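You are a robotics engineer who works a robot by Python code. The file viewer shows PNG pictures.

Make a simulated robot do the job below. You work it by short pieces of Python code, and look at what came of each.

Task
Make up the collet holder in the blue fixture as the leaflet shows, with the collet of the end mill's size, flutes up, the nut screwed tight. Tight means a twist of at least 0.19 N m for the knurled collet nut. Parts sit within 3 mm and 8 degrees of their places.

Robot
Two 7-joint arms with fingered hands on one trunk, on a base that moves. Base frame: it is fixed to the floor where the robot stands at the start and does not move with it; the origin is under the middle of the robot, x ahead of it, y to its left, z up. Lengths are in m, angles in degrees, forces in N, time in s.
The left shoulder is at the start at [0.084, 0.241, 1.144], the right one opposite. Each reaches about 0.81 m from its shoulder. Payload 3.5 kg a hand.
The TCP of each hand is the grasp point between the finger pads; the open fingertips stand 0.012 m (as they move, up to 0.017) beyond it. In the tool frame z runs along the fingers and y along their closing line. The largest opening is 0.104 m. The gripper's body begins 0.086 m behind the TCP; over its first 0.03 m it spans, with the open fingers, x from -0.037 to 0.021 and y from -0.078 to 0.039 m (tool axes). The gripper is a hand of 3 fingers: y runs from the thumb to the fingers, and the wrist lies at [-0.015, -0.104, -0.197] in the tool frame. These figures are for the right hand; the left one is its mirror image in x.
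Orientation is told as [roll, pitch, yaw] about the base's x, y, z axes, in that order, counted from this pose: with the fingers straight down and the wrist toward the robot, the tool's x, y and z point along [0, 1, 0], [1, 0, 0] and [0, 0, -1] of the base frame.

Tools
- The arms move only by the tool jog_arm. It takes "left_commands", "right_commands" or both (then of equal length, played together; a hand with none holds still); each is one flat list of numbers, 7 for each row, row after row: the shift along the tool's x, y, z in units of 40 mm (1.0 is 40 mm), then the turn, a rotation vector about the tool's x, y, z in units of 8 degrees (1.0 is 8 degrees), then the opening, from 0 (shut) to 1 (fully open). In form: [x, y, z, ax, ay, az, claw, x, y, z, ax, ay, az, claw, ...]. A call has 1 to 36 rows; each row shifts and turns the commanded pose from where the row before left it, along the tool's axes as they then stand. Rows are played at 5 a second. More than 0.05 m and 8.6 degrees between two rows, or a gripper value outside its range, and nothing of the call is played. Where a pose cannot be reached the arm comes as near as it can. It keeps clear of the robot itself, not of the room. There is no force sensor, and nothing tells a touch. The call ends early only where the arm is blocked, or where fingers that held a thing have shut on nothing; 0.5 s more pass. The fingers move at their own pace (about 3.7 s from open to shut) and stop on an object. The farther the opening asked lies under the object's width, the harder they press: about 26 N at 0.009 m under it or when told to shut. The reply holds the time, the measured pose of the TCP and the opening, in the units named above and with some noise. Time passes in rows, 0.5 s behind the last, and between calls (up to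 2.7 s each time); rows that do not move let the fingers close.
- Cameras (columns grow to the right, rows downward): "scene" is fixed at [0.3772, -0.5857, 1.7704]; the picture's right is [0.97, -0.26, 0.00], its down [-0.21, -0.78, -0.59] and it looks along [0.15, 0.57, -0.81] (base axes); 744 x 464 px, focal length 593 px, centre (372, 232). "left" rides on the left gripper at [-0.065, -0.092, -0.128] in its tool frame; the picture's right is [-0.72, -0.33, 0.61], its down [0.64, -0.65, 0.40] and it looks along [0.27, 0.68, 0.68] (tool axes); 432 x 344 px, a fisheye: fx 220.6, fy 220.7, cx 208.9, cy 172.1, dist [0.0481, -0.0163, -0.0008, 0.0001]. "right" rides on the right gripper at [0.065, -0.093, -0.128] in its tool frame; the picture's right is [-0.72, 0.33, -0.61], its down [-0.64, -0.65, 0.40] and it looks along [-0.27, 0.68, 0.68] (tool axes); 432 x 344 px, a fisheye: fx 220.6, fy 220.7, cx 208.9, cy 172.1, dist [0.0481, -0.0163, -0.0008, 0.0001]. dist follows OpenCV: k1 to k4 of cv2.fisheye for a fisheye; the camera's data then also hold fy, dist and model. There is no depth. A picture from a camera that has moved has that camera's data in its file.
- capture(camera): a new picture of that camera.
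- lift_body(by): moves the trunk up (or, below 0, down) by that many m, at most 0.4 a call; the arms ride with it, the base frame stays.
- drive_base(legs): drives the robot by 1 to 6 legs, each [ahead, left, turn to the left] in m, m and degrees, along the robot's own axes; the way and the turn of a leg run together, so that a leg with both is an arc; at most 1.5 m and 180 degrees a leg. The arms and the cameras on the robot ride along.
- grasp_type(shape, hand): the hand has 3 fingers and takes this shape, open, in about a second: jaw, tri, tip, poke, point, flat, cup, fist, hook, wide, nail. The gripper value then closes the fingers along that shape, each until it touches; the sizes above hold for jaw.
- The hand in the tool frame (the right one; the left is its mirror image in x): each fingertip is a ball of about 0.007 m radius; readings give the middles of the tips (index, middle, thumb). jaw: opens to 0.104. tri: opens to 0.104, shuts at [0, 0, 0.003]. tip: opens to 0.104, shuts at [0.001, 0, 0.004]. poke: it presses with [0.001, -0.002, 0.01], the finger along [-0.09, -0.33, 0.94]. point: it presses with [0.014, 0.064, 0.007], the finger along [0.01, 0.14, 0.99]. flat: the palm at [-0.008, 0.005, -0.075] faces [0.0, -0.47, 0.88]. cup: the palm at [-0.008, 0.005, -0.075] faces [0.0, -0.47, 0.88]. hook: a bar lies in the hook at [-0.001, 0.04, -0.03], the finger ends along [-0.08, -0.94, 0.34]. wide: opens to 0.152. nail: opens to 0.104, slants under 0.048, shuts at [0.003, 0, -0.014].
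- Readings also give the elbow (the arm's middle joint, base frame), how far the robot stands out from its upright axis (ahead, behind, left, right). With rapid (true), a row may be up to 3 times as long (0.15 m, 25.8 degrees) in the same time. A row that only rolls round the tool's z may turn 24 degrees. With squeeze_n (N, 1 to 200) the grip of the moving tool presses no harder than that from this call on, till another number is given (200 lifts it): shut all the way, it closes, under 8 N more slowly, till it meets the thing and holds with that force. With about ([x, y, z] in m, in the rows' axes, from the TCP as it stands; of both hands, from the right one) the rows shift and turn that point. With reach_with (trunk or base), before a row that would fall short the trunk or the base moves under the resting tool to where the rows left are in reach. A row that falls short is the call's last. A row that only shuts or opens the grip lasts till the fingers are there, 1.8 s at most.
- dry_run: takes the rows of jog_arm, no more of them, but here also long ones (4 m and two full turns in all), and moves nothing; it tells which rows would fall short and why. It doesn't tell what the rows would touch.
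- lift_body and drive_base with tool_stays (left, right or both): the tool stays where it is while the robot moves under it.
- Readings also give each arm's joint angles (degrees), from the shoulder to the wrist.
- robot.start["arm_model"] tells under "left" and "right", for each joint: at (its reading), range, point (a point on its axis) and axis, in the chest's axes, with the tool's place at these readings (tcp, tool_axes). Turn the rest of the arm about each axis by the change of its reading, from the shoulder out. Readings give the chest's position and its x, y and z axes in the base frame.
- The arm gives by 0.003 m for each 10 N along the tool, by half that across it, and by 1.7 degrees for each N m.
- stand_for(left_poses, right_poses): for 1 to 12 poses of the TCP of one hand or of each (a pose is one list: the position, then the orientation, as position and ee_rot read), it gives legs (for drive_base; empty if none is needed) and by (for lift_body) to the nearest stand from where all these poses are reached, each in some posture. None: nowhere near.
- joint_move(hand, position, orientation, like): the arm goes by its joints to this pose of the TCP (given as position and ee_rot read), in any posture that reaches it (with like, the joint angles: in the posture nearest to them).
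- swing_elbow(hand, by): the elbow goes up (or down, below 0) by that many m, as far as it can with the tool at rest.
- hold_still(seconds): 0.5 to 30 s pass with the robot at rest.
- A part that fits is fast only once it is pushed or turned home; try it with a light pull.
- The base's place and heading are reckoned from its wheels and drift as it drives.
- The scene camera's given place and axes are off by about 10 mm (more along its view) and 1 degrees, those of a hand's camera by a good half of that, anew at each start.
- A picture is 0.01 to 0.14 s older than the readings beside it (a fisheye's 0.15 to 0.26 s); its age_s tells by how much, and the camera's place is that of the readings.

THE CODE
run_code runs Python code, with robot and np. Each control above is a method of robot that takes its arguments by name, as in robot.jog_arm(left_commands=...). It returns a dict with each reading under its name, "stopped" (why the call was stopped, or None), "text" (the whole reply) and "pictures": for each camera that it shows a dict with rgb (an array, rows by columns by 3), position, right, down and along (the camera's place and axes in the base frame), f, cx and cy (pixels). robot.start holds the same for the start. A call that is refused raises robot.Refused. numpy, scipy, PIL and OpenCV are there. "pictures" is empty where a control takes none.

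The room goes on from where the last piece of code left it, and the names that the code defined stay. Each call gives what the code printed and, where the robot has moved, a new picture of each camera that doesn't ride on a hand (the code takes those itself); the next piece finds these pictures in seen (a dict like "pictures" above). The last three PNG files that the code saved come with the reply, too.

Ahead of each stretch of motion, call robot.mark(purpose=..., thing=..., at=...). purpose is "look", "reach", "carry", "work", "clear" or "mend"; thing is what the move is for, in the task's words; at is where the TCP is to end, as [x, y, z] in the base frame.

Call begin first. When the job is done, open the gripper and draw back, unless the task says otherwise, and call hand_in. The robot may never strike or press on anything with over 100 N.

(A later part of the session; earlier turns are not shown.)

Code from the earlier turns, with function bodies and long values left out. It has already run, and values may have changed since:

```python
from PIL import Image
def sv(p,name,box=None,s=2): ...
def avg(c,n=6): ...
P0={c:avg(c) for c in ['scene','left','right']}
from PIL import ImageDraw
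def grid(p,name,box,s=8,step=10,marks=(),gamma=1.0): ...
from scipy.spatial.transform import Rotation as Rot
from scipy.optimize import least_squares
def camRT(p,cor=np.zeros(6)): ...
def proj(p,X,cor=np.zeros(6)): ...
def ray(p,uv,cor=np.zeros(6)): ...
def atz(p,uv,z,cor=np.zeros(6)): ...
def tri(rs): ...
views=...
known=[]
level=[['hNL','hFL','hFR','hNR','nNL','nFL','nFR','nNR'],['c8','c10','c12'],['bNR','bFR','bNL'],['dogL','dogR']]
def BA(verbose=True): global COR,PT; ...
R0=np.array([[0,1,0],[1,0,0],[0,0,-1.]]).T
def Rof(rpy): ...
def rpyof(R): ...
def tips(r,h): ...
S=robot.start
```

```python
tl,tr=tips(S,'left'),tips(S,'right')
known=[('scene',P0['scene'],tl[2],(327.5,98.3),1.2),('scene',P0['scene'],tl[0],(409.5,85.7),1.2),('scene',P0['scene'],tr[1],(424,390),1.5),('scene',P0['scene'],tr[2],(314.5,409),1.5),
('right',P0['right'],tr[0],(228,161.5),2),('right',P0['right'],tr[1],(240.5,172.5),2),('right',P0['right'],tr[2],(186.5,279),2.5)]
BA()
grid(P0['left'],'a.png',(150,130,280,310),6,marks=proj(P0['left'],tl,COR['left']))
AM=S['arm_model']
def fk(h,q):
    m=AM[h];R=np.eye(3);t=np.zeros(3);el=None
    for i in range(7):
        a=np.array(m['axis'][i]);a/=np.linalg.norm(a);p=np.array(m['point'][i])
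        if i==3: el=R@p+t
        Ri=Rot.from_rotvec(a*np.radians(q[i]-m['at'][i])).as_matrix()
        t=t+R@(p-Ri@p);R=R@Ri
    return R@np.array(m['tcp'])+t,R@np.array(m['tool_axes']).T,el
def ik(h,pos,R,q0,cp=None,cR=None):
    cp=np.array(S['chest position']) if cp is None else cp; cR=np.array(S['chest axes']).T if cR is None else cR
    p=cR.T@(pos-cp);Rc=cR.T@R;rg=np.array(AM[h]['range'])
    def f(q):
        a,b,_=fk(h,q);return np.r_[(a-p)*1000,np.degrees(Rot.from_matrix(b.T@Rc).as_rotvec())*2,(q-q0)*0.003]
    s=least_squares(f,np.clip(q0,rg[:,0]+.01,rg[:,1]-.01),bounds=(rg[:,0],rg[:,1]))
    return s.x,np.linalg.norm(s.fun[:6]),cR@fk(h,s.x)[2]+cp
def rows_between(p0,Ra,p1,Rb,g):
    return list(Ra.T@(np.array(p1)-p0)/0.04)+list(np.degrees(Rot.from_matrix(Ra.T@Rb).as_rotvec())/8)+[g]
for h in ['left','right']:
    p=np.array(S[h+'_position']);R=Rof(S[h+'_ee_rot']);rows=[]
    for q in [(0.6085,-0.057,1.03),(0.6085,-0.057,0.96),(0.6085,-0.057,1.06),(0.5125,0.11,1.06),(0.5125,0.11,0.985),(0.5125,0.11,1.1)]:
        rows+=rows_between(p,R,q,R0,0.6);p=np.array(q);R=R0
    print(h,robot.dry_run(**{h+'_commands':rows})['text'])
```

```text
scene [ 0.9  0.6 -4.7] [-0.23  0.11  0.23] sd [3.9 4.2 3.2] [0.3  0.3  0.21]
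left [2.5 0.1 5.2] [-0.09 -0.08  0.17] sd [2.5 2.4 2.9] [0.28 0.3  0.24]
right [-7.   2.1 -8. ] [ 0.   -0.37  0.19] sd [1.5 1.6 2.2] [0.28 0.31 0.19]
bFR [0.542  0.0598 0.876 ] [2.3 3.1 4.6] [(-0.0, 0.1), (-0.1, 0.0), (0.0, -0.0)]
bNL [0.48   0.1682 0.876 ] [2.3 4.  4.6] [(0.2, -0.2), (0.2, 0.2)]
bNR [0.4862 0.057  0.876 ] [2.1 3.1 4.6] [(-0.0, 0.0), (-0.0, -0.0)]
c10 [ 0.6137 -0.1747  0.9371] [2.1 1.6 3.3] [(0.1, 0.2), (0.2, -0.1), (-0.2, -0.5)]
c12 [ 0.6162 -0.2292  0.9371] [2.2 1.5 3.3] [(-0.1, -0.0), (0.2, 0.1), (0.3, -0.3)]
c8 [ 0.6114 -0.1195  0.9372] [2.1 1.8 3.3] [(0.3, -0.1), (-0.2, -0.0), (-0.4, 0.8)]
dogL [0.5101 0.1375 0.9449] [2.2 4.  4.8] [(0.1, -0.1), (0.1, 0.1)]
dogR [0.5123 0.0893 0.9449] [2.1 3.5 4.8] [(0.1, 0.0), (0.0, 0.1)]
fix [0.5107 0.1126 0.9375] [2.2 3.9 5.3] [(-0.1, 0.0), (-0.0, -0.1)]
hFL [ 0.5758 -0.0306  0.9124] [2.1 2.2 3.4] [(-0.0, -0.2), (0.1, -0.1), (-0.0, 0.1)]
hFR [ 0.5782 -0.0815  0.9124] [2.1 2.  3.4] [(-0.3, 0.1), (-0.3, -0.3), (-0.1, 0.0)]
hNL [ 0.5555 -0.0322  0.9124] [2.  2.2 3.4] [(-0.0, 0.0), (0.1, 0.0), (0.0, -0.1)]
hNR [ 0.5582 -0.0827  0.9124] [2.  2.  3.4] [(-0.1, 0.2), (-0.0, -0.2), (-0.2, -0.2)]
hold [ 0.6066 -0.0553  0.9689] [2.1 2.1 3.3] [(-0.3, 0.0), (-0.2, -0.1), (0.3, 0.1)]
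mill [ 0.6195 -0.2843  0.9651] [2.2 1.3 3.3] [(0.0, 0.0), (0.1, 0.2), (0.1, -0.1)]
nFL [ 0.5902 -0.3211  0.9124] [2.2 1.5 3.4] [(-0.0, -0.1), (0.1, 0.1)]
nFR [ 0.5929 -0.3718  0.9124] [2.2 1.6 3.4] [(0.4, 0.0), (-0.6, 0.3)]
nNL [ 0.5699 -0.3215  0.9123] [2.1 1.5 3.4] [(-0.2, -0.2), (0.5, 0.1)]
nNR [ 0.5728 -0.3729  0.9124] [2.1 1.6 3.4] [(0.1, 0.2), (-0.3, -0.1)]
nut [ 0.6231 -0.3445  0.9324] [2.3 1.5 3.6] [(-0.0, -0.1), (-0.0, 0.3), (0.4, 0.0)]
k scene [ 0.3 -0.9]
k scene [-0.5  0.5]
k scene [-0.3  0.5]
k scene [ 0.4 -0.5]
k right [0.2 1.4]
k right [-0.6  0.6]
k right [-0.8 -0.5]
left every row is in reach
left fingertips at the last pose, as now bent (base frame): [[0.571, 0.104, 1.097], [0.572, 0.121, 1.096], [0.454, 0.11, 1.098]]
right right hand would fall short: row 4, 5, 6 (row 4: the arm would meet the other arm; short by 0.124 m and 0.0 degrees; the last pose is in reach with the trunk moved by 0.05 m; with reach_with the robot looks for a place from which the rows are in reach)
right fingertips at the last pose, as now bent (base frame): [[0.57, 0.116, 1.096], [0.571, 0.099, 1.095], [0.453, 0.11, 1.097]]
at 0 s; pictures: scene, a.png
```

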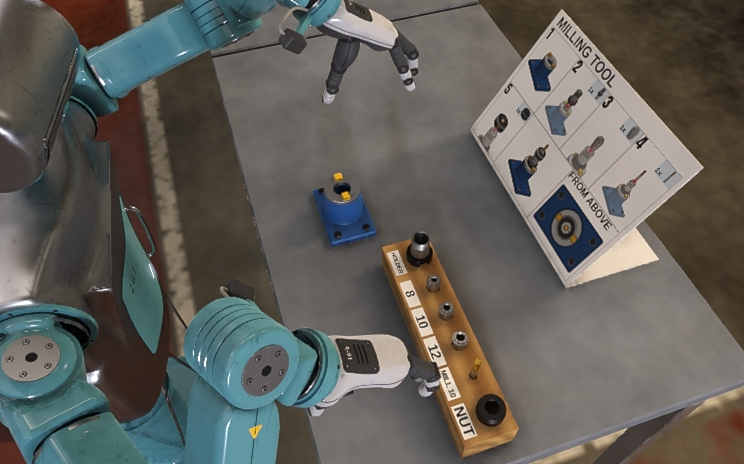

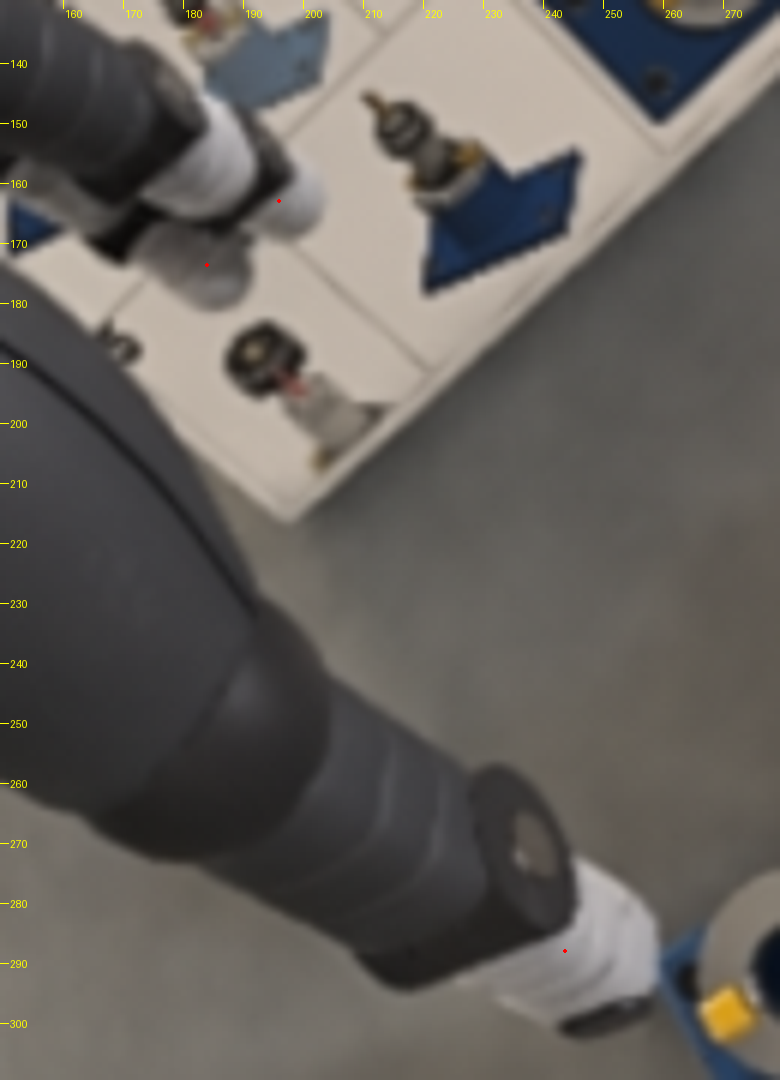

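```python
known+= [('left',P0['left'],tl[0],(196.5,162.5),2),('left',P0['left'],tl[1],(184.5,174),2),('left',P0['left'],tl[2],(248,289),2.5)]
BA(False); print({k:np.round(PT[k],4) for k in ['hold','fix','c10','mill','nut','hFL']})
F=np.array([0.511,0.1126,0.995])
for h in ['left','right']:
    q0,_,_=ik(h,F,R0,np.array(S[h+'_joint angles']))
    for sg in (1,-1):
        q=q0
        for y in range(0,181,15):
            q,e,el=ik(h,F,Rof([0,0,sg*y]),q); print(h,sg*y,np.round(q),round(e,1),np.round(el,2))
            if e>3: break
def circ(c,r,n=48): a=np.linspace(0,2*np.pi,n,endpoint=False); return np.array(c)+r*np.c_[np.cos(a),np.sin(a),0*a]
H=PT['hold'];zr=PT['hFL'][2]
def rz(a): return Rot.from_euler('z',a,degrees=True).as_matrix()
def slots(c,yaw,w=0.008):
    return np.array([np.array(c)+rz(yaw)@np.array([sx*w,sy*r,0]) for sx in(1,-1) for sy in (1,-1) for r in (0.016,0.018,0.020,0.0216)])
M=np.r_[circ(H,0.016),circ([H[0],H[1],zr+0.016],0.023),slots([H[0],H[1],zr+0.016],3.2)]
grid(P0['scene'],'a.png',(395,225,445,275),16,marks=proj(P0['scene'],M,COR['scene']),gamma=0.55)
grid(P0['left'],'b.png',(305,175,355,225),16,marks=proj(P0['left'],M,COR['left']),gamma=0.55)
grid(P0['right'],'c.png',(40,55,90,105),16,marks=proj(P0['right'],M,COR['right']),gamma=0.55)
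```

```text
{'hold': array([ 0.6073, -0.0546,  0.9681]), 'fix': array([0.5114, 0.1138, 0.9365]), 'c10': array([ 0.6143, -0.1742,  0.9364]), 'mill': array([ 0.6201, -0.284 ,  0.9644]), 'nut': array([ 0.6236, -0.3443,  0.9318]), 'hFL': array([ 0.5765, -0.0298,  0.9116])}
left 0 [  84.   32.  -61.  119.   49. -105.   70.] 0.0 [0.35 0.38 1.08]
left 15 [  85.   27.  -63.  117.   45. -115.   83.] 0.0 [0.36 0.35 1.08]
left 30 [  98.   25.  -78.  112.   56. -115.  105.] 0.0 [0.37 0.34 1.14]
left 45 [ 106.   22.  -88.  106.   66. -115.  122.] 0.0 [0.37 0.32 1.18]
left 60 [ 112.   17.  -95.   99.   76. -115.  136.] 0.0 [0.38 0.3  1.2 ]
left 75 [ 116.   13. -101.   91.   86. -115.  148.] 0.0 [0.38 0.28 1.22]
left 90 [ 118.    9. -105.   82.   96. -115.  158.] 0.0 [0.37 0.26 1.23]
left 105 [ 120.    5. -110.   74.  106. -115.  167.] 0.0 [0.37 0.24 1.23]
left 120 [ 125.   -0. -124.   65.  123. -110.  172.] 0.0 [0.37 0.22 1.25]
left 135 [ 131.   -9. -146.   58.  148. -105.  172.] 0.0 [0.35 0.18 1.27]
left 150 [ 123.   -9. -147.   42.  153. -115.  172.] 18.4 [0.37 0.18 1.24]
left 0 [  84.   32.  -61.  119.   49. -105.   70.] 0.0 [0.35 0.38 1.08]
left -15 [ 82.  36. -59. 119.  54. -95.  55.] 0.0 [0.33 0.4  1.08]
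left -30 [ 81.  39. -56. 117.  61. -87.  38.] 0.0 [0.33 0.41 1.08]
left -45 [ 80.  40. -54. 113.  70. -81.  19.] 0.0 [0.32 0.42 1.07]
left -60 [ 79.  39. -52. 107.  80. -80.  -0.] 0.0 [0.32 0.41 1.07]
left -75 [ 79.  37. -51. 100.  89. -83. -19.] 0.0 [0.33 0.4  1.07]
left -90 [ 80.  33. -50.  92.  96. -89. -36.] 0.0 [0.34 0.39 1.07]
left -105 [ 82.  29. -50.  83. 100. -96. -52.] 0.0 [0.35 0.37 1.08]
left -120 [  85.   24.  -52.   75.  103. -104.  -67.] 0.0 [0.36 0.34 1.08]
left -135 [  87.   19.  -53.   66.  104. -112.  -81.] 0.0 [0.37 0.32 1.09]
left -150 [  95.   16.  -67.   59.  112. -115.  -98.] 0.0 [0.38 0.3  1.13]
left -165 [ 104.   13.  -87.   53.  123. -115. -116.] 0.0 [0.38 0.28 1.17]
left -180 [ 112.    8. -106.   49.  133. -115. -136.] 0.0 [0.38 0.25 1.2 ]
right 0 [  88.  -10.  -67.   84.   35. -107.   75.] 0.0 [ 0.37 -0.16  1.09]
right 15 [ 87.  -6. -66.  88.  39. -99.  62.] 0.0 [ 0.38 -0.19  1.09]
right 30 [ 86.  -2. -65.  90.  45. -91.  48.] 0.0 [ 0.38 -0.21  1.08]
right 45 [ 85.   0. -63.  89.  52. -85.  32.] 0.0 [ 0.38 -0.22  1.08]
right 60 [ 85.   1. -60.  85.  61. -81.  13.] 0.0 [ 0.38 -0.22  1.08]
right 75 [ 85.   0. -58.  79.  70. -80.  -6.] 0.0 [ 0.38 -0.22  1.08]
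right 90 [ 85.  -3. -55.  70.  78. -83. -26.] 0.0 [ 0.38 -0.2   1.08]
right 105 [ 88.  -7. -53.  58.  85. -88. -46.] 0.0 [ 0.38 -0.18  1.1 ]
right 120 [ 92. -14. -52.  41.  89. -95. -67.] 0.0 [ 0.37 -0.15  1.12]
right 135 [106. -23. -89.  13. 129. -97. -94.] 3.3 [ 0.35 -0.1   1.17]
right 0 [  88.  -10.  -67.   84.   35. -107.   75.] 0.0 [ 0.37 -0.16  1.09]
right -15 [  88.  -16.  -67.   77.   32. -114.   85.] 0.0 [ 0.36 -0.13  1.1 ]
right -30 [  97.  -19.  -76.   67.   44. -115.  103.] 0.0 [ 0.36 -0.12  1.14]
right -45 [ 108.  -23.  -90.   57.   66. -111.  118.] 1.9 [ 0.35 -0.1   1.18]
right -60 [ 109.  -23.  -90.   55.   71. -112.  131.] 13.4 [ 0.35 -0.1   1.18]
at 0 s; pictures: a.png, b.png, c.png
```

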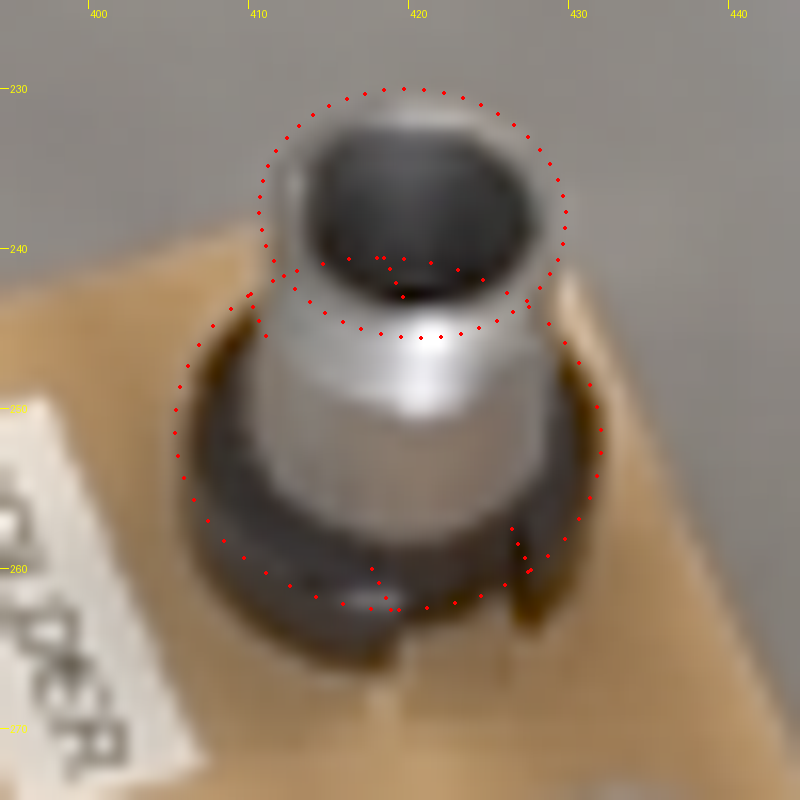

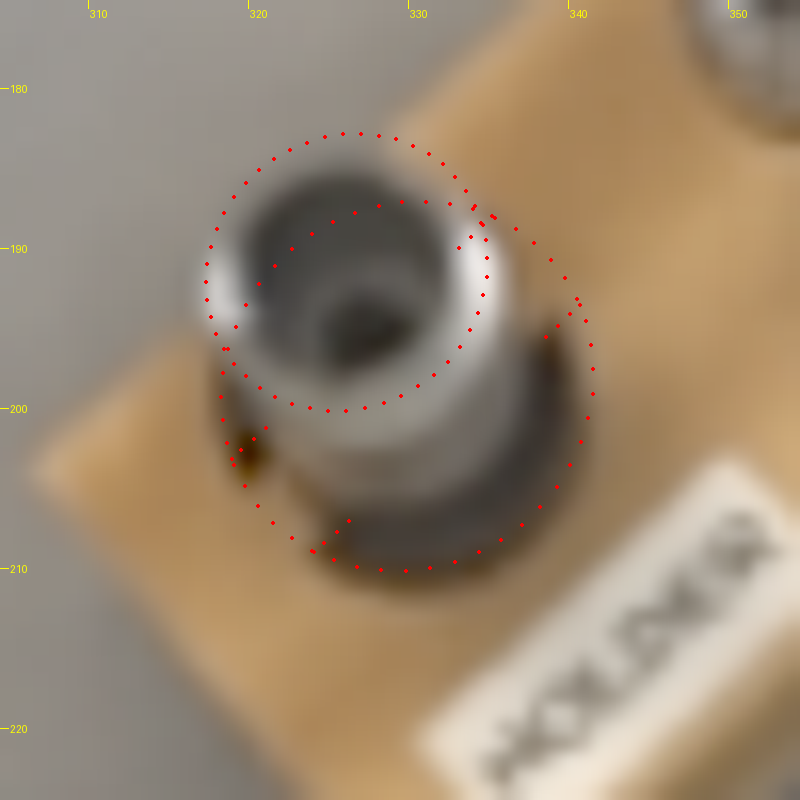

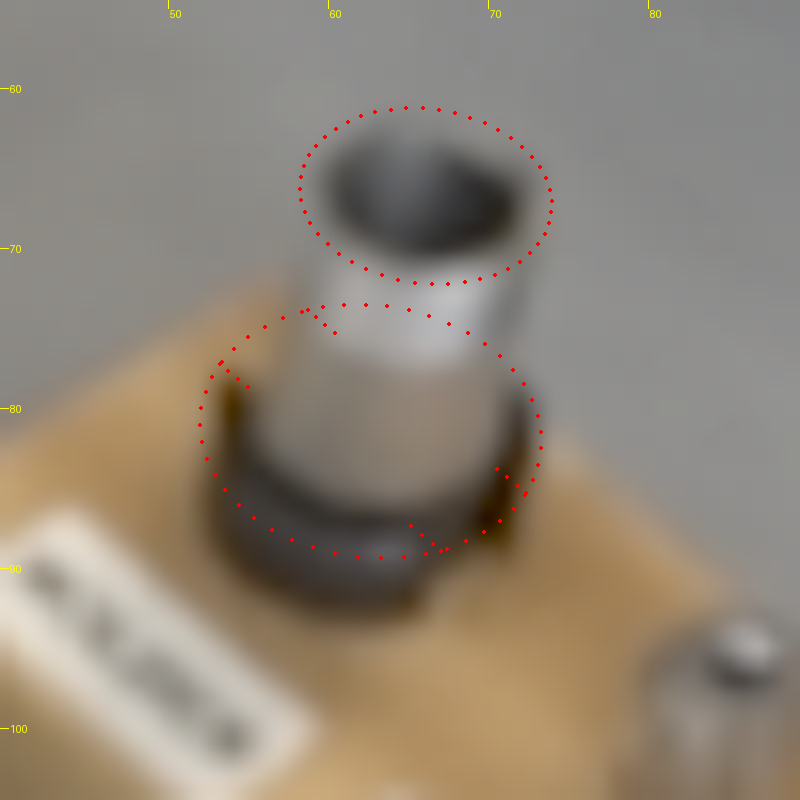

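```python
from scipy.spatial.transform import Slerp
CMD={h:[np.array(S[h+'_position']),R0.copy(),1.0] for h in ['left','right']}
LAST=S
def path(h,wps,yaw=None,g=None,v=0.03,w=6.0,n=None,R=None,rnd=0.03,ease=True):
    """poses along a rounded polyline, eased; returns list of (p,R,g)"""
    p0,Ra,g0=CMD[h]; Rb=R if R is not None else (Ra if yaw is None else Rof([0,0,yaw])); g1=g0 if g is None else g
    W=[p0]+[np.array(x,float) for x in wps]; D=[W[0]]
    for i in range(1,len(W)-1):
        a,b=W[i-1]-W[i],W[i+1]-W[i];la,lb=np.linalg.norm(a),np.linalg.norm(b);r=min(rnd,la/2,lb/2)
        A,B=W[i]+a/la*r,W[i]+b/lb*r
        D+=[(1-t)**2*A+2*t*(1-t)*W[i]+t*t*B for t in np.linspace(0,1,9)]
    D=np.array(D+[W[-1]]);s=np.r_[0,np.cumsum(np.linalg.norm(np.diff(D,axis=0),axis=1)+1e-12)]
    ang=np.degrees(Rot.from_matrix(Ra.T@Rb).magnitude());k=1.3 if ease else 1
    if n is None: n=max(1,int(np.ceil(k*max(s[-1]/v,ang/w))))
    u=np.arange(1,n+1)/n
    if ease: u=0.4*u+0.6*(3*u*u-2*u**3)
    sl=Slerp([0,1],Rot.from_matrix([Ra,Rb]))
    return [(np.array([np.interp(x*s[-1],s,D[:,j]) for j in range(3)]),sl(min(x,1)).as_matrix(),g0+(g1-g0)*(i+1)/n) for i,x in enumerate(u)]
def torows(h,P):
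    p,R,g=CMD[h];rows=[]
    for q,Q,gg in P: rows+=rows_between(p,R,q,Q,float(np.clip(gg,0,1)));p,R=q,Q
    return [float(x) for x in rows]
def show(r,hs):
    print('t',r['time_s'],'stopped',r['stopped'],'chest',r['chest position'])
    for h in hs:
        print(h,r[h+'_position'],r[h+'_ee_rot'],'gap',r[h+'_finger_gap'],'err mm',np.round((np.array(r[h+'_position'])-CMD[h][0])*1e3,1),'\n  tips',r[h+'_fingertips'],'q',r[h+'_joint angles'])
    ex=[l for l in r['text'].split('\n') if l.split(':')[0] not in S]
    if ex: print(ex)
def play(left=None,right=None,dry=False,**kw):
    global LAST
    A={h:P for h,P in (('left',left),('right',right)) if P}
    n=max(len(P) for P in A.values()); A={h:P+[P[-1]]*(n-len(P)) for h,P in A.items()}
    a={h+'_commands':torows(h,P) for h,P in A.items()}
    if dry: t=robot.dry_run(**a)['text'];print(n,'rows:',t);return t
    r=robot.jog_arm(**a,**kw);LAST=r
    for h,P in A.items(): CMD[h]=[P[-1][0].copy(),P[-1][1].copy(),P[-1][2]]
    show(r,A);return r
H=PT['hold'];T=np.array([H[0],H[1]-0.0015,1.005])
robot.mark(purpose='reach',thing='collet holder',at=[float(T[0]),float(T[1]),0.951])
r=play(left=path('left',[T+[0,0,0.06],T],g=0.66,v=0.035))
P1={c:avg(c) for c in ['scene','left','right']}
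sv(P1['left'],'a.png',None,2.5)
grid(P1['right'],'b.png',(10,0,130,120),7,marks=proj(P1['right'],tips(r,'left'),COR['right']))
grid(P1['scene'],'c.png',(370,170,480,290),7,marks=proj(P1['scene'],tips(r,'left'),COR['scene']))
r1=r
```

```text
t 2.5 stopped None chest [0.0648, -0.0009, 1.1473]
left [0.6062, -0.0559, 1.0037] [0.0, 0.1, 0.0] gap 0.0677 err mm [-1.1  0.2 -1.3] 
  tips [[-0.0064, 0.0417, 0.004], [0.011, 0.0407, 0.0041], [0.0008, -0.0421, 0.0041]] q [102.9, -0.5, -82.2, 70.3, 55.0, -85.4, 69.8]
["left joints allow a turn about the tool's z of: [90.0, -40.0]"]
at 3 s; pictures: scene, a.png, b.png, c.png
```

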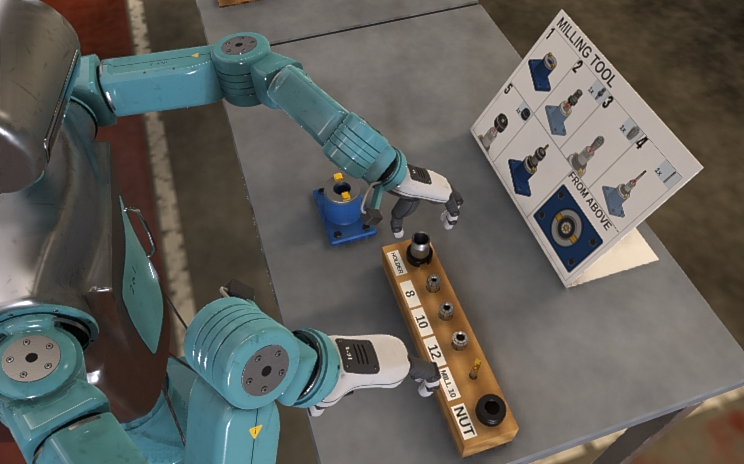

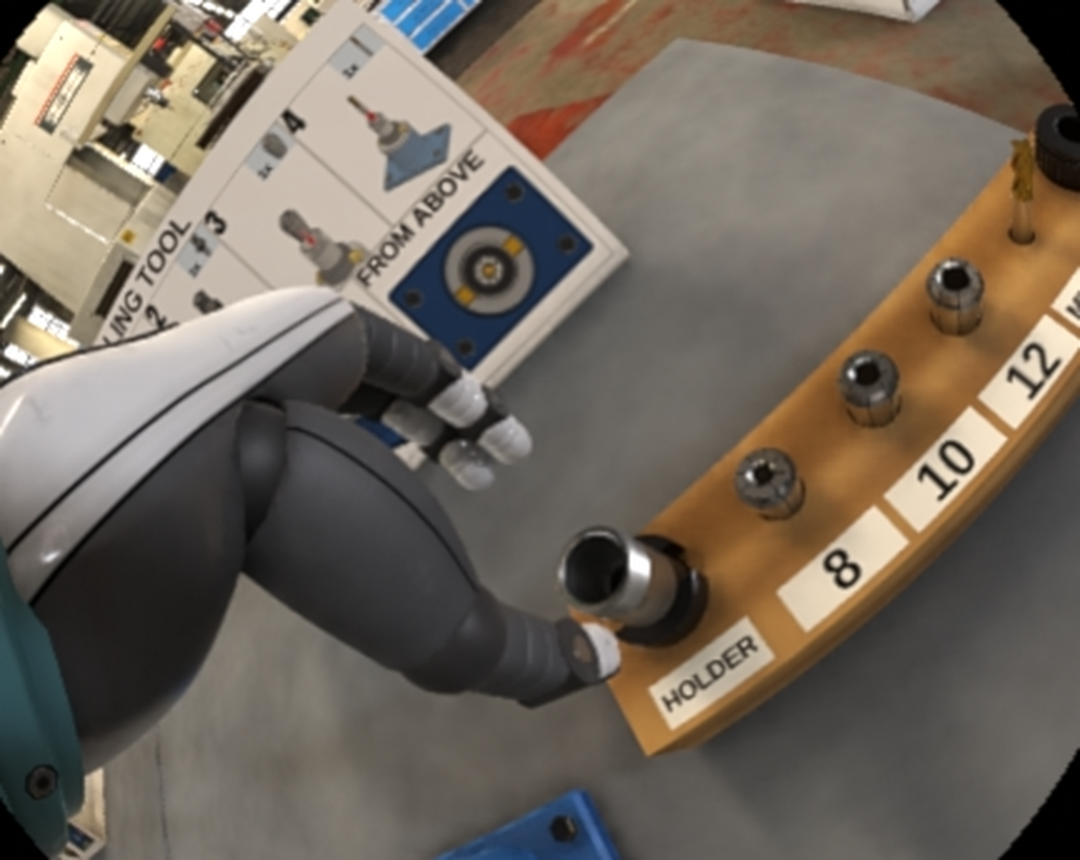

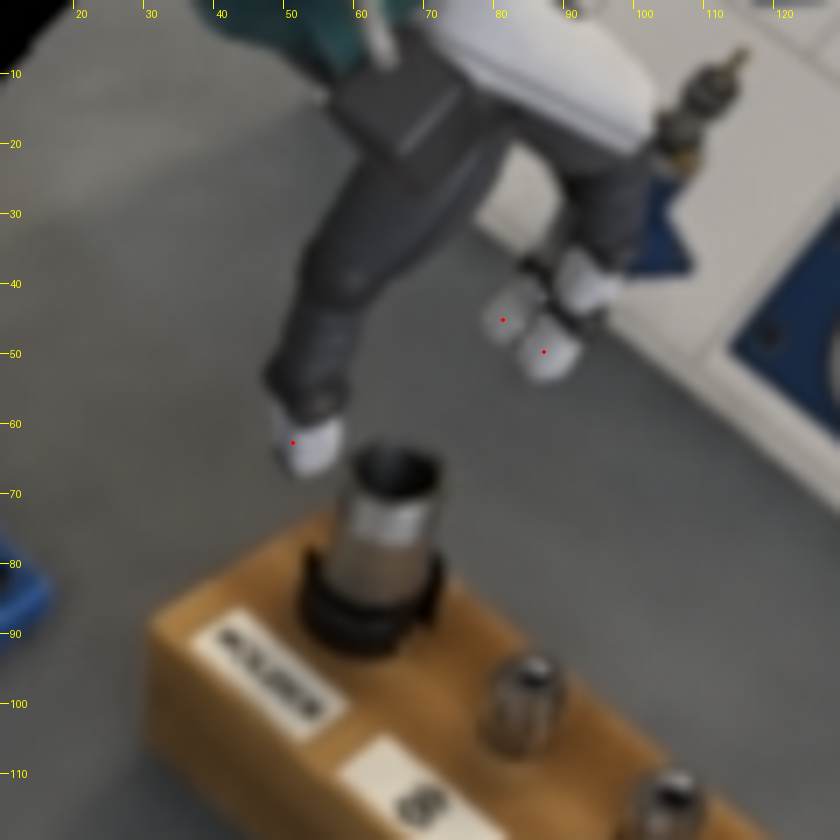

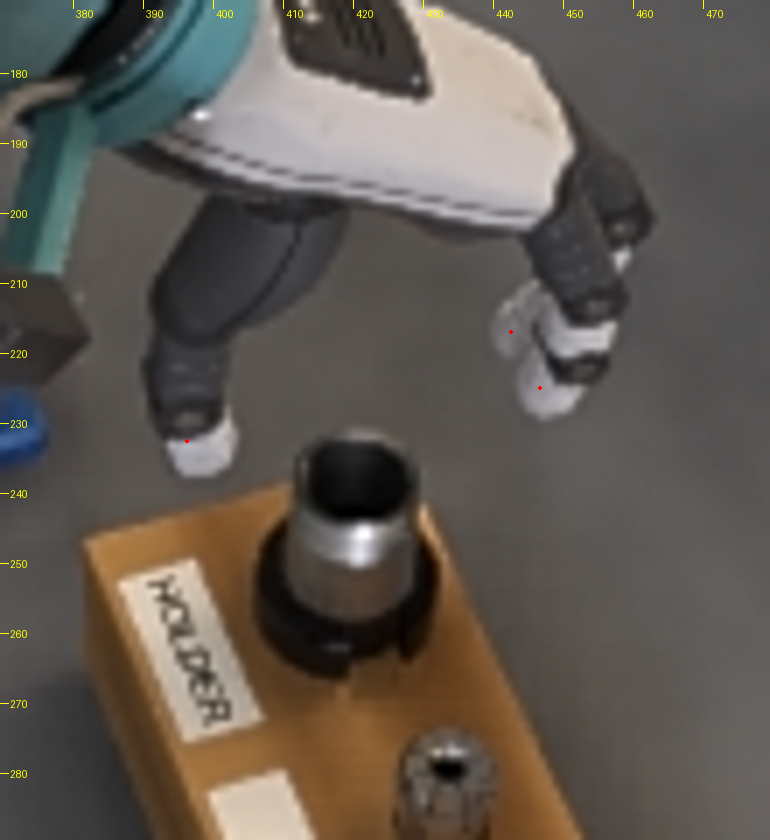

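```python
allp=lambda: np.array(list(PT.values()))
print({k:np.round(proj(P1['left'],v,COR['left']),1).tolist() for k,v in PT.items()})
grid(P1['left'],'a.png',(210,195,320,344),7,gamma=0.7,marks=proj(P1['left'],allp(),COR['left']))
grid(P1['left'],'b.png',(285,125,395,235),8,gamma=0.7,marks=proj(P1['left'],allp(),COR['left']))
grid(P1['left'],'c.png',(352,35,432,145),8,gamma=0.7,marks=proj(P1['left'],allp(),COR['left']))
rr=robot.capture(camera='left');print(rr['text'])
```

```text
{'bFR': [222.8, 331.2], 'bNL': [181.4, 387.5], 'bNR': [240.8, 369.8], 'c10': [344.7, 148.3], 'c12': [380.4, 110.2], 'c8': [301.9, 188.7], 'dogL': [150.3, 376.3], 'dogR': [175.0, 369.9], 'fix': [167.2, 372.6], 'hFL': [256.4, 275.3], 'hFR': [296.2, 246.0], 'hNL': [266.3, 291.8], 'hNR': [307.9, 262.2], 'hold': [234.0, 227.2], 'mill': [407.2, 56.1], 'nFL': [442.6, 87.8], 'nFR': [456.3, 64.2], 'nNL': [456.9, 97.6], 'nNR': [469.7, 72.3], 'nut': [428.8, 50.8]}
taken
at 3 s; pictures: a.png, b.png, c.png
```

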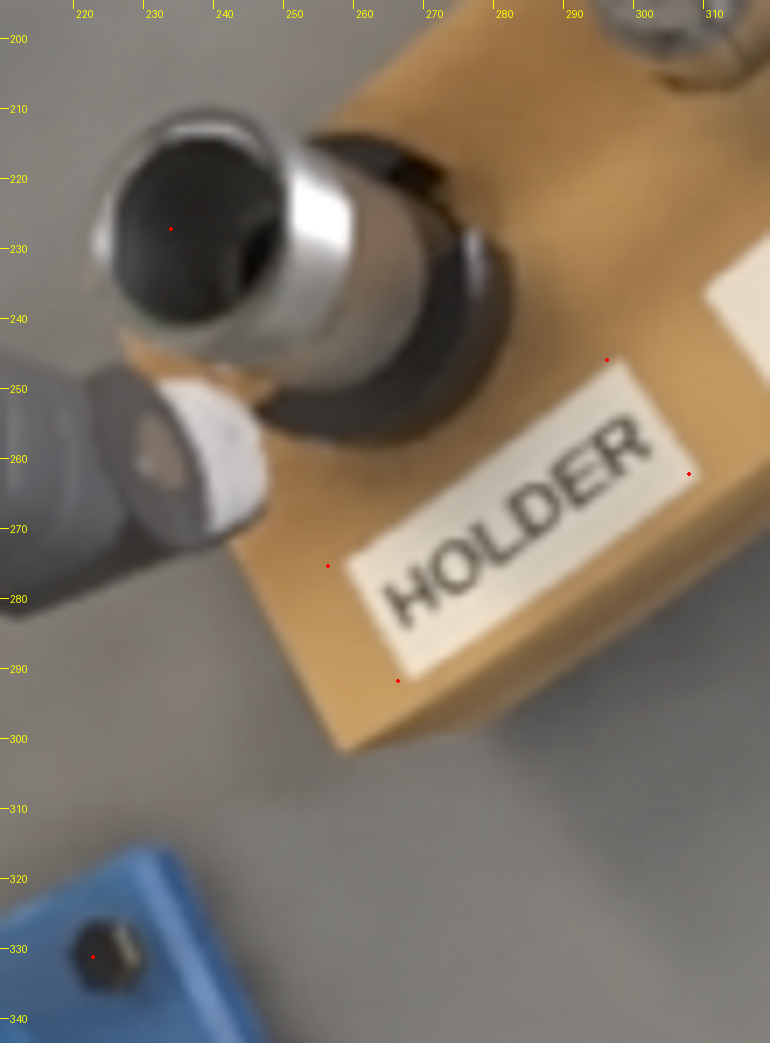

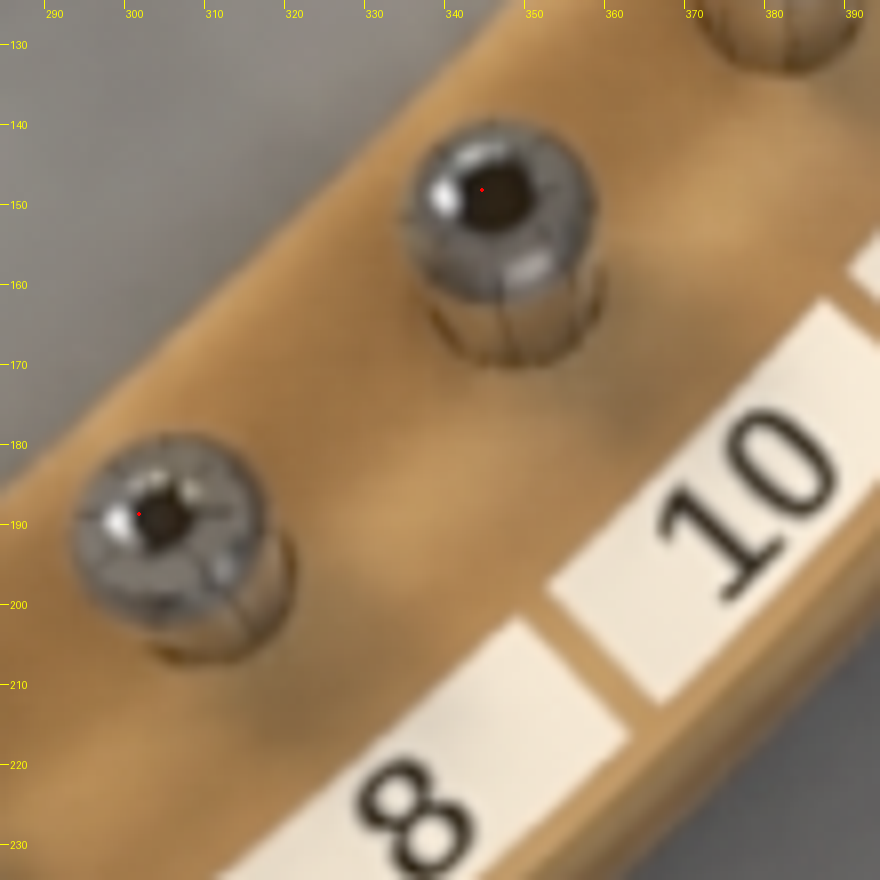

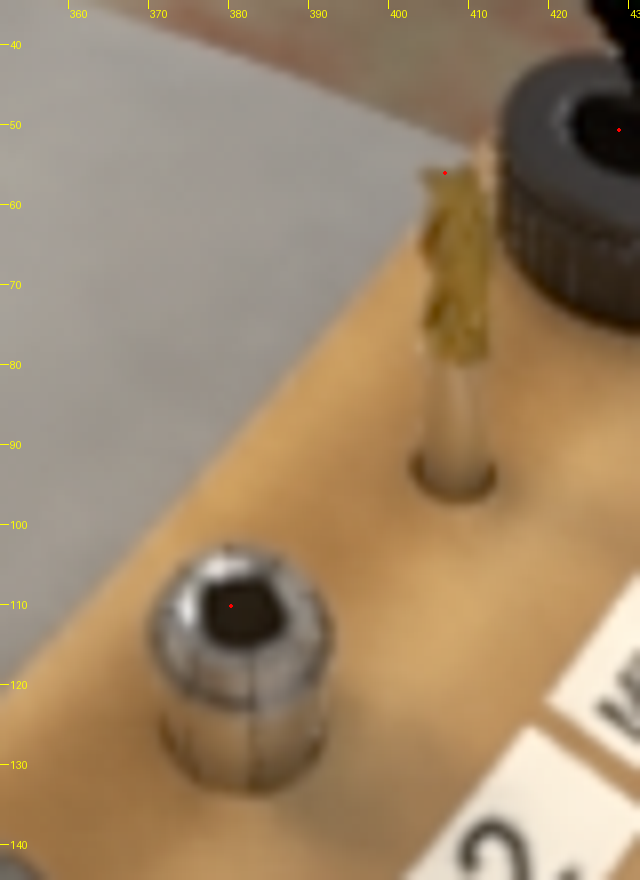

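```python
views.append(('left',P1['left'],dict(hold=(237.9,227.4),hFL=(258.6,275.1),hFR=(298.2,245.4),hNR=(309.8,262.5),hNL=(268.2,291.8),bFR=(224.4,331.2),c10=(346.5,149.3),c8=(304.8,189.4),c12=(381.8,110.9),mill=(408,57))))
t1=tips(r1,'left')
known+=[('scene',P1['scene'],t1[2],(398,233),1.2),('scene',P1['scene'],t1[0],(447.7,225),1.2),('right',P1['right'],t1[0],(87.5,50.3),1.2),('right',P1['right'],t1[2],(53,63),1.2)]
BA()
H=PT['hold'];zr=PT['hFL'][2]
M=np.r_[circ(H,0.015),circ(H,0.012),circ(H-[0,0,0.013],0.015),circ([H[0],H[1],zr+0.016],0.016),circ([H[0],H[1],zr+0.016],0.0225),slots([H[0],H[1],zr+0.016],3.2,0.007),slots([H[0],H[1],zr+0.004],3.2,0.007)]
grid(P1['left'],'a.png',(215,200,295,270),12,gamma=0.55,marks=proj(P1['left'],M,COR['left']))
# mean TCP from the camera poses
def camoff(p,pos,R): return R.T@(p['position']-pos)
print(camoff(P1['left'],CMD['left'][0],R0),camoff(P0['left'],np.array(S['left_position']),R0),camoff(P0['right'],np.array(S['right_position']),R0))
print(np.std([robot.capture(camera='left')['pictures']['left']['position'] for i in range(8)],0))
```

```text
scene [ 2.7 -0.1 -6.2] [-0.29 -0.04  0.35] sd [3.  3.3 2.6] [0.21 0.2  0.18]
left [-1.7  0.2  5.7] [-0.21  0.38  0.25] sd [0.8 0.9 1.8] [0.15 0.1  0.15]
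right [-6.8  1.9 -8.7] [-0.15 -0.45  0.1 ] sd [1.5 1.6 2.1] [0.26 0.27 0.15]
bFR [0.5414 0.0618 0.8731] [1.3 1.8 2.4] [(0.0, 0.1), (-0.2, 0.0), (-0.1, 0.0), (0.1, -0.0)]
bNL [0.4791 0.171  0.873 ] [1.6 2.  2.4] [(0.2, -0.3), (0.3, 0.1)]
bNR [0.4851 0.059  0.8731] [1.4 1.6 2.4] [(-0.1, 0.0), (-0.1, -0.1)]
c10 [ 0.6129 -0.1744  0.9357] [1.4 1.  2. ] [(-0.1, 0.2), (0.2, 0.1), (-0.3, -0.5), (-0.0, -0.2)]
c12 [ 0.6156 -0.2294  0.9358] [1.4 0.9 2. ] [(-0.1, 0.1), (0.1, 0.2), (0.4, -0.2), (-0.0, 0.1)]
c8 [ 0.6103 -0.1194  0.9358] [1.3 1.1 2. ] [(0.1, 0.0), (0.2, 0.0), (-0.4, 0.9), (-0.3, -0.2)]
dogL [0.5099 0.141  0.9411] [1.4 2.1 2.9] [(0.1, -0.2), (0.2, 0.1)]
dogR [0.512  0.0923 0.9411] [1.4 1.9 2.9] [(0.2, 0.1), (-0.0, 0.2)]
fix [0.5104 0.1158 0.9338] [1.4 2.3 3.7] [(-0.0, 0.0), (-0.0, -0.0)]
hFL [ 0.5753 -0.0298  0.9106] [1.2 1.3 2. ] [(0.1, -0.2), (0.2, -0.3), (0.1, 0.1), (-0.1, 0.2)]
hFR [ 0.5779 -0.081   0.9106] [1.2 1.1 2. ] [(-0.1, 0.2), (-0.3, -0.6), (0.1, 0.0), (-0.0, 0.3)]
hNL [ 0.5549 -0.0312  0.9106] [1.2 1.3 2. ] [(-0.0, -0.1), (0.1, -0.1), (-0.0, -0.2), (0.1, 0.0)]
hNR [ 0.5574 -0.0819  0.9106] [1.2 1.1 2. ] [(-0.1, 0.1), (-0.0, -0.2), (-0.3, -0.2), (0.0, -0.1)]
hold [ 0.6064 -0.0549  0.9665] [1.3 1.2 2.2] [(-0.2, 0.4), (0.2, -0.1), (0.4, 0.5), (-0.5, 0.1)]
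mill [ 0.619  -0.2845  0.9642] [1.5 0.9 2. ] [(0.1, -0.0), (-0.1, 0.3), (0.3, -0.2), (0.2, 0.0)]
nFL [ 0.5896 -0.3212  0.9106] [1.5 1.1 2. ] [(0.0, -0.0), (-0.0, 0.1)]
nFR [ 0.5923 -0.3721  0.9107] [1.6 1.2 2. ] [(0.4, 0.1), (-0.8, 0.3)]
nNL [ 0.5692 -0.3216  0.9106] [1.5 1.1 2. ] [(-0.2, -0.2), (0.4, 0.1)]
nNR [ 0.5721 -0.3732  0.9107] [1.5 1.1 2. ] [(0.1, 0.2), (-0.4, -0.1)]
nut [ 0.6221 -0.345   0.932 ] [1.7 1.  2.7] [(-0.1, -0.1), (-0.2, 0.4), (0.6, 0.1)]
k scene [ 0.4 -0.6]
k scene [-0.5  0.5]
k scene [-0.2  0.1]
k scene [ 0.8 -0.8]
k right [0.3 1.2]
k right [-0.5  0.3]
k right [-0.7 -1.4]
k left [ 2.2 -0. ]
k left [ 2.  -0.9]
k left [ 1.  -1.7]
k scene [-1.2 -0.9]
k scene [-0.5 -0.6]
k right [ 0.3 -1. ]
k right [-1.  -0.7]
[-0.06428189 -0.09202958 -0.1255    ] [-0.0628 -0.0918 -0.1272] [ 0.0645 -0.091  -0.1279]
[0. 0. 0.]
at 3 s; pictures: a.png
```

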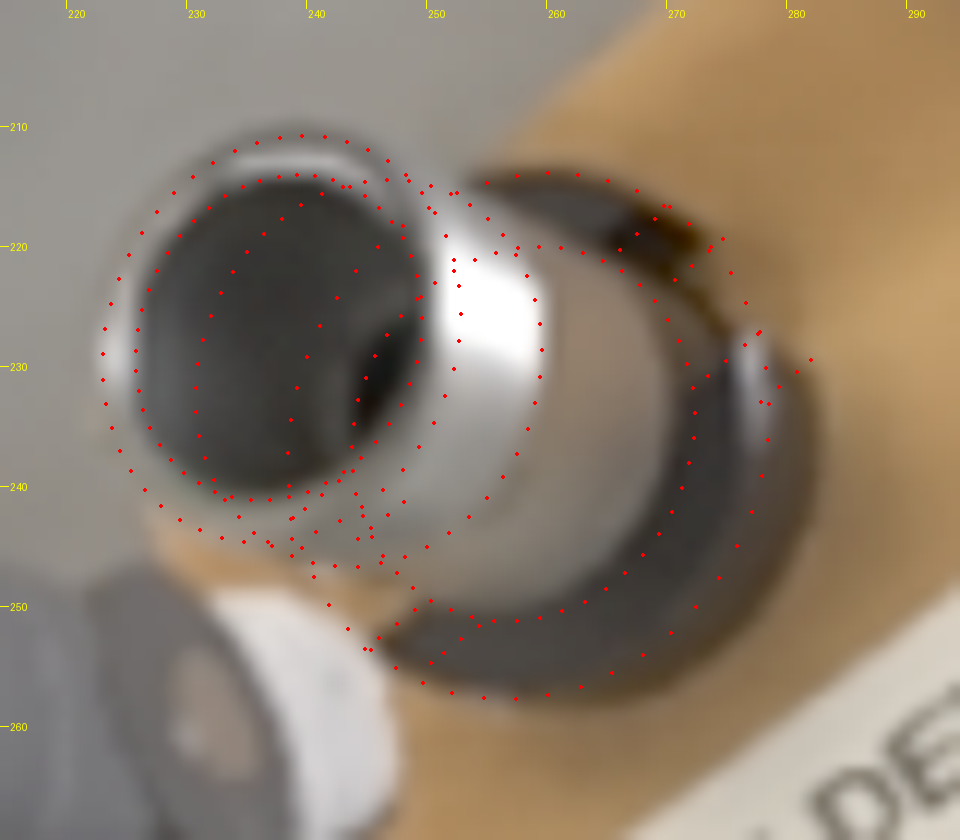

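```python
def hold(h,g,n=1): return [(CMD[h][0].copy(),CMD[h][1].copy(),g)]*n
def then(P,g,n=1): return P+[(P[-1][0],P[-1][1],g)]*n
T=np.array([0.6070,-0.0562,0.951])
robot.mark(purpose='reach',thing='collet holder',at=T.tolist())
r=play(left=then(path('left',[T],g=0.46,v=0.015),0,2),squeeze_n=26)
r2=r
P2={c:avg(c) for c in ['scene','left','right']}
def holderM(H,yaw=3.2):
    H=np.array(H);return np.r_[circ(H,0.015,32),circ(H,0.012,32),circ(H-[0,0,0.04],0.0225),slots(H-[0,0,0.04],yaw,0.007)]
M=holderM(PT['hold'])
grid(P2['left'],'a.png',(170,160,290,270),8,gamma=0.6,marks=proj(P2['left'],M,COR['left']))
grid(P2['right'],'b.png',(30,35,110,115),10,gamma=0.7,marks=proj(P2['right'],M,COR['right']))
grid(P2['scene'],'c.png',(380,200,460,280),10,gamma=0.7,marks=proj(P2['scene'],M,COR['scene']))
```

```text
t 6.0 stopped None chest [0.0648, -0.0008, 1.1478]
left [0.6076, -0.0569, 0.9503] [0.0, 0.0, 0.0] gap 0.0227 err mm [ 0.6 -0.7 -0.7] 
  tips [[-0.0062, 0.0171, 0.0039], [0.0115, 0.0151, 0.0033], [-0.0002, -0.0221, 0.0026]] q [98.0, 0.3, -86.0, 71.6, 51.3, -81.3, 73.0]
["left joints allow a turn about the tool's z of: [90.0, -40.0]"]
at 6 s; pictures: scene, a.png, b.png, c.png
```

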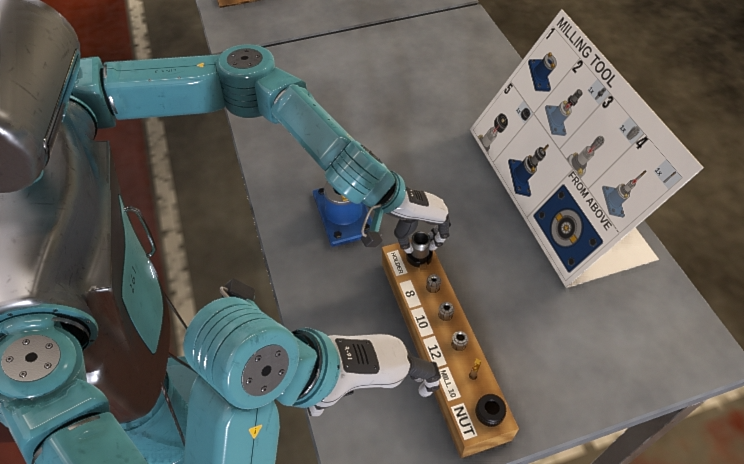

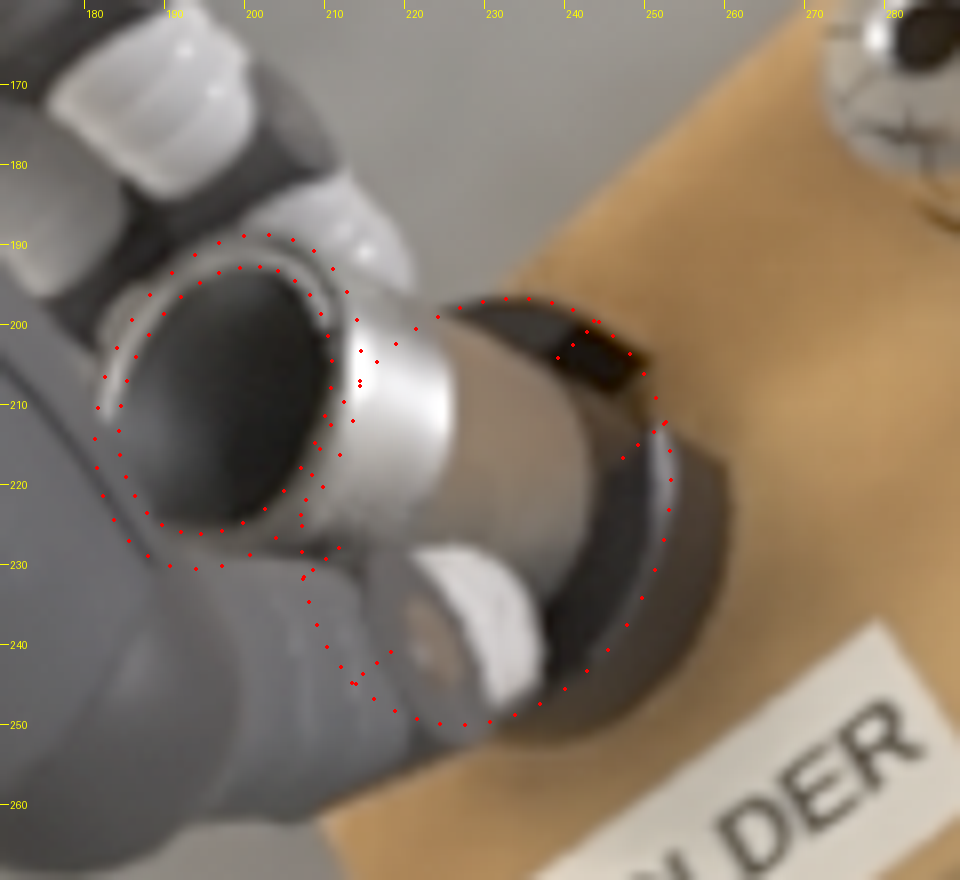

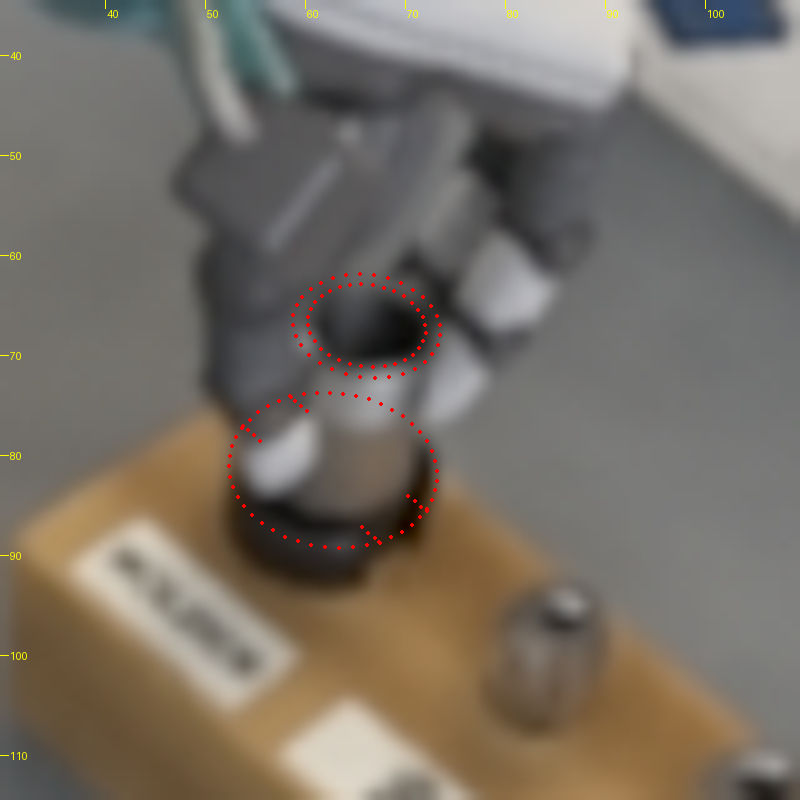

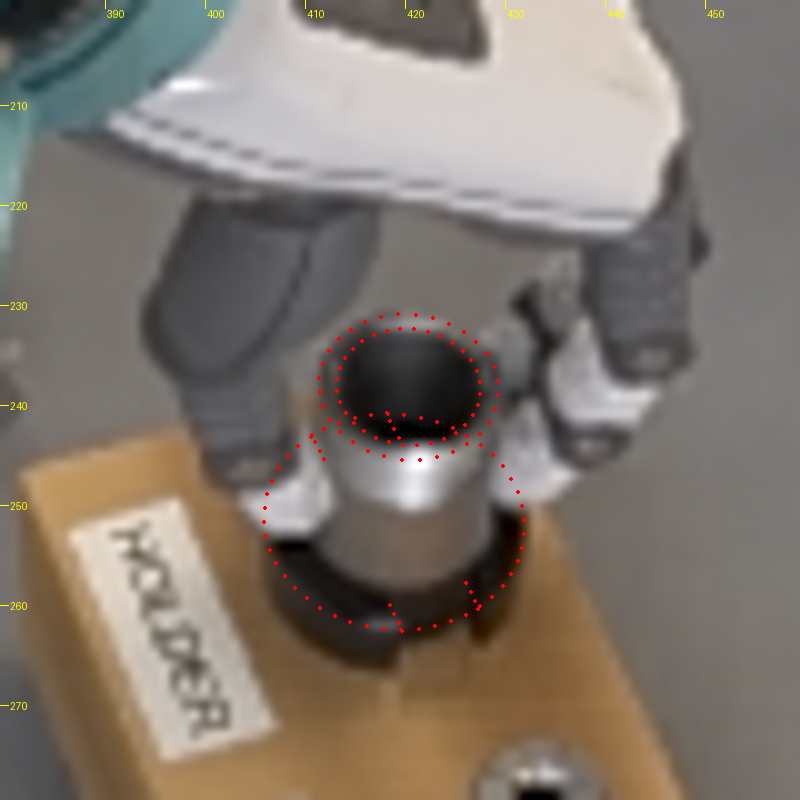

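```python
robot.mark(purpose='carry',thing='collet holder',at=[0.511,0.1145,0.975])
r=play(left=path('left',[CMD['left'][0]+[0,0,0.075]],v=0.016))
r3=r
P3={c:avg(c) for c in ['scene','left','right']}
d=P3['left']['position']-P2['left']['position'];print(d)
M=holderM(PT['hold']+d)
grid(P3['left'],'a.png',(170,170,310,300),7,gamma=0.6,marks=proj(P3['left'],M,COR['left']))
grid(P3['right'],'b.png',(30,15,120,105),10,gamma=0.7,marks=proj(P3['right'],M,COR['right']))
grid(P3['scene'],'c.png',(380,185,470,275),10,gamma=0.7,marks=proj(P3['scene'],M,COR['scene']))
```

```text
t 7.8 stopped None chest [0.0653, 0.0002, 1.1459]
left [0.6085, -0.0561, 1.0246] [0.0, 0.2, 0.1] gap 0.0193 err mm [ 1.5  0.1 -1.4] 
  tips [[-0.0045, 0.0181, 0.0046], [0.0117, 0.0161, 0.0037], [-0.0003, -0.0213, 0.0024]] q [105.6, -0.8, -81.6, 69.1, 57.4, -86.3, 68.6]
["left joints allow a turn about the tool's z of: [90.0, -40.0]"]
[0.0021 0.0016 0.0772]
at 8 s; pictures: scene, a.png, b.png, c.png
```

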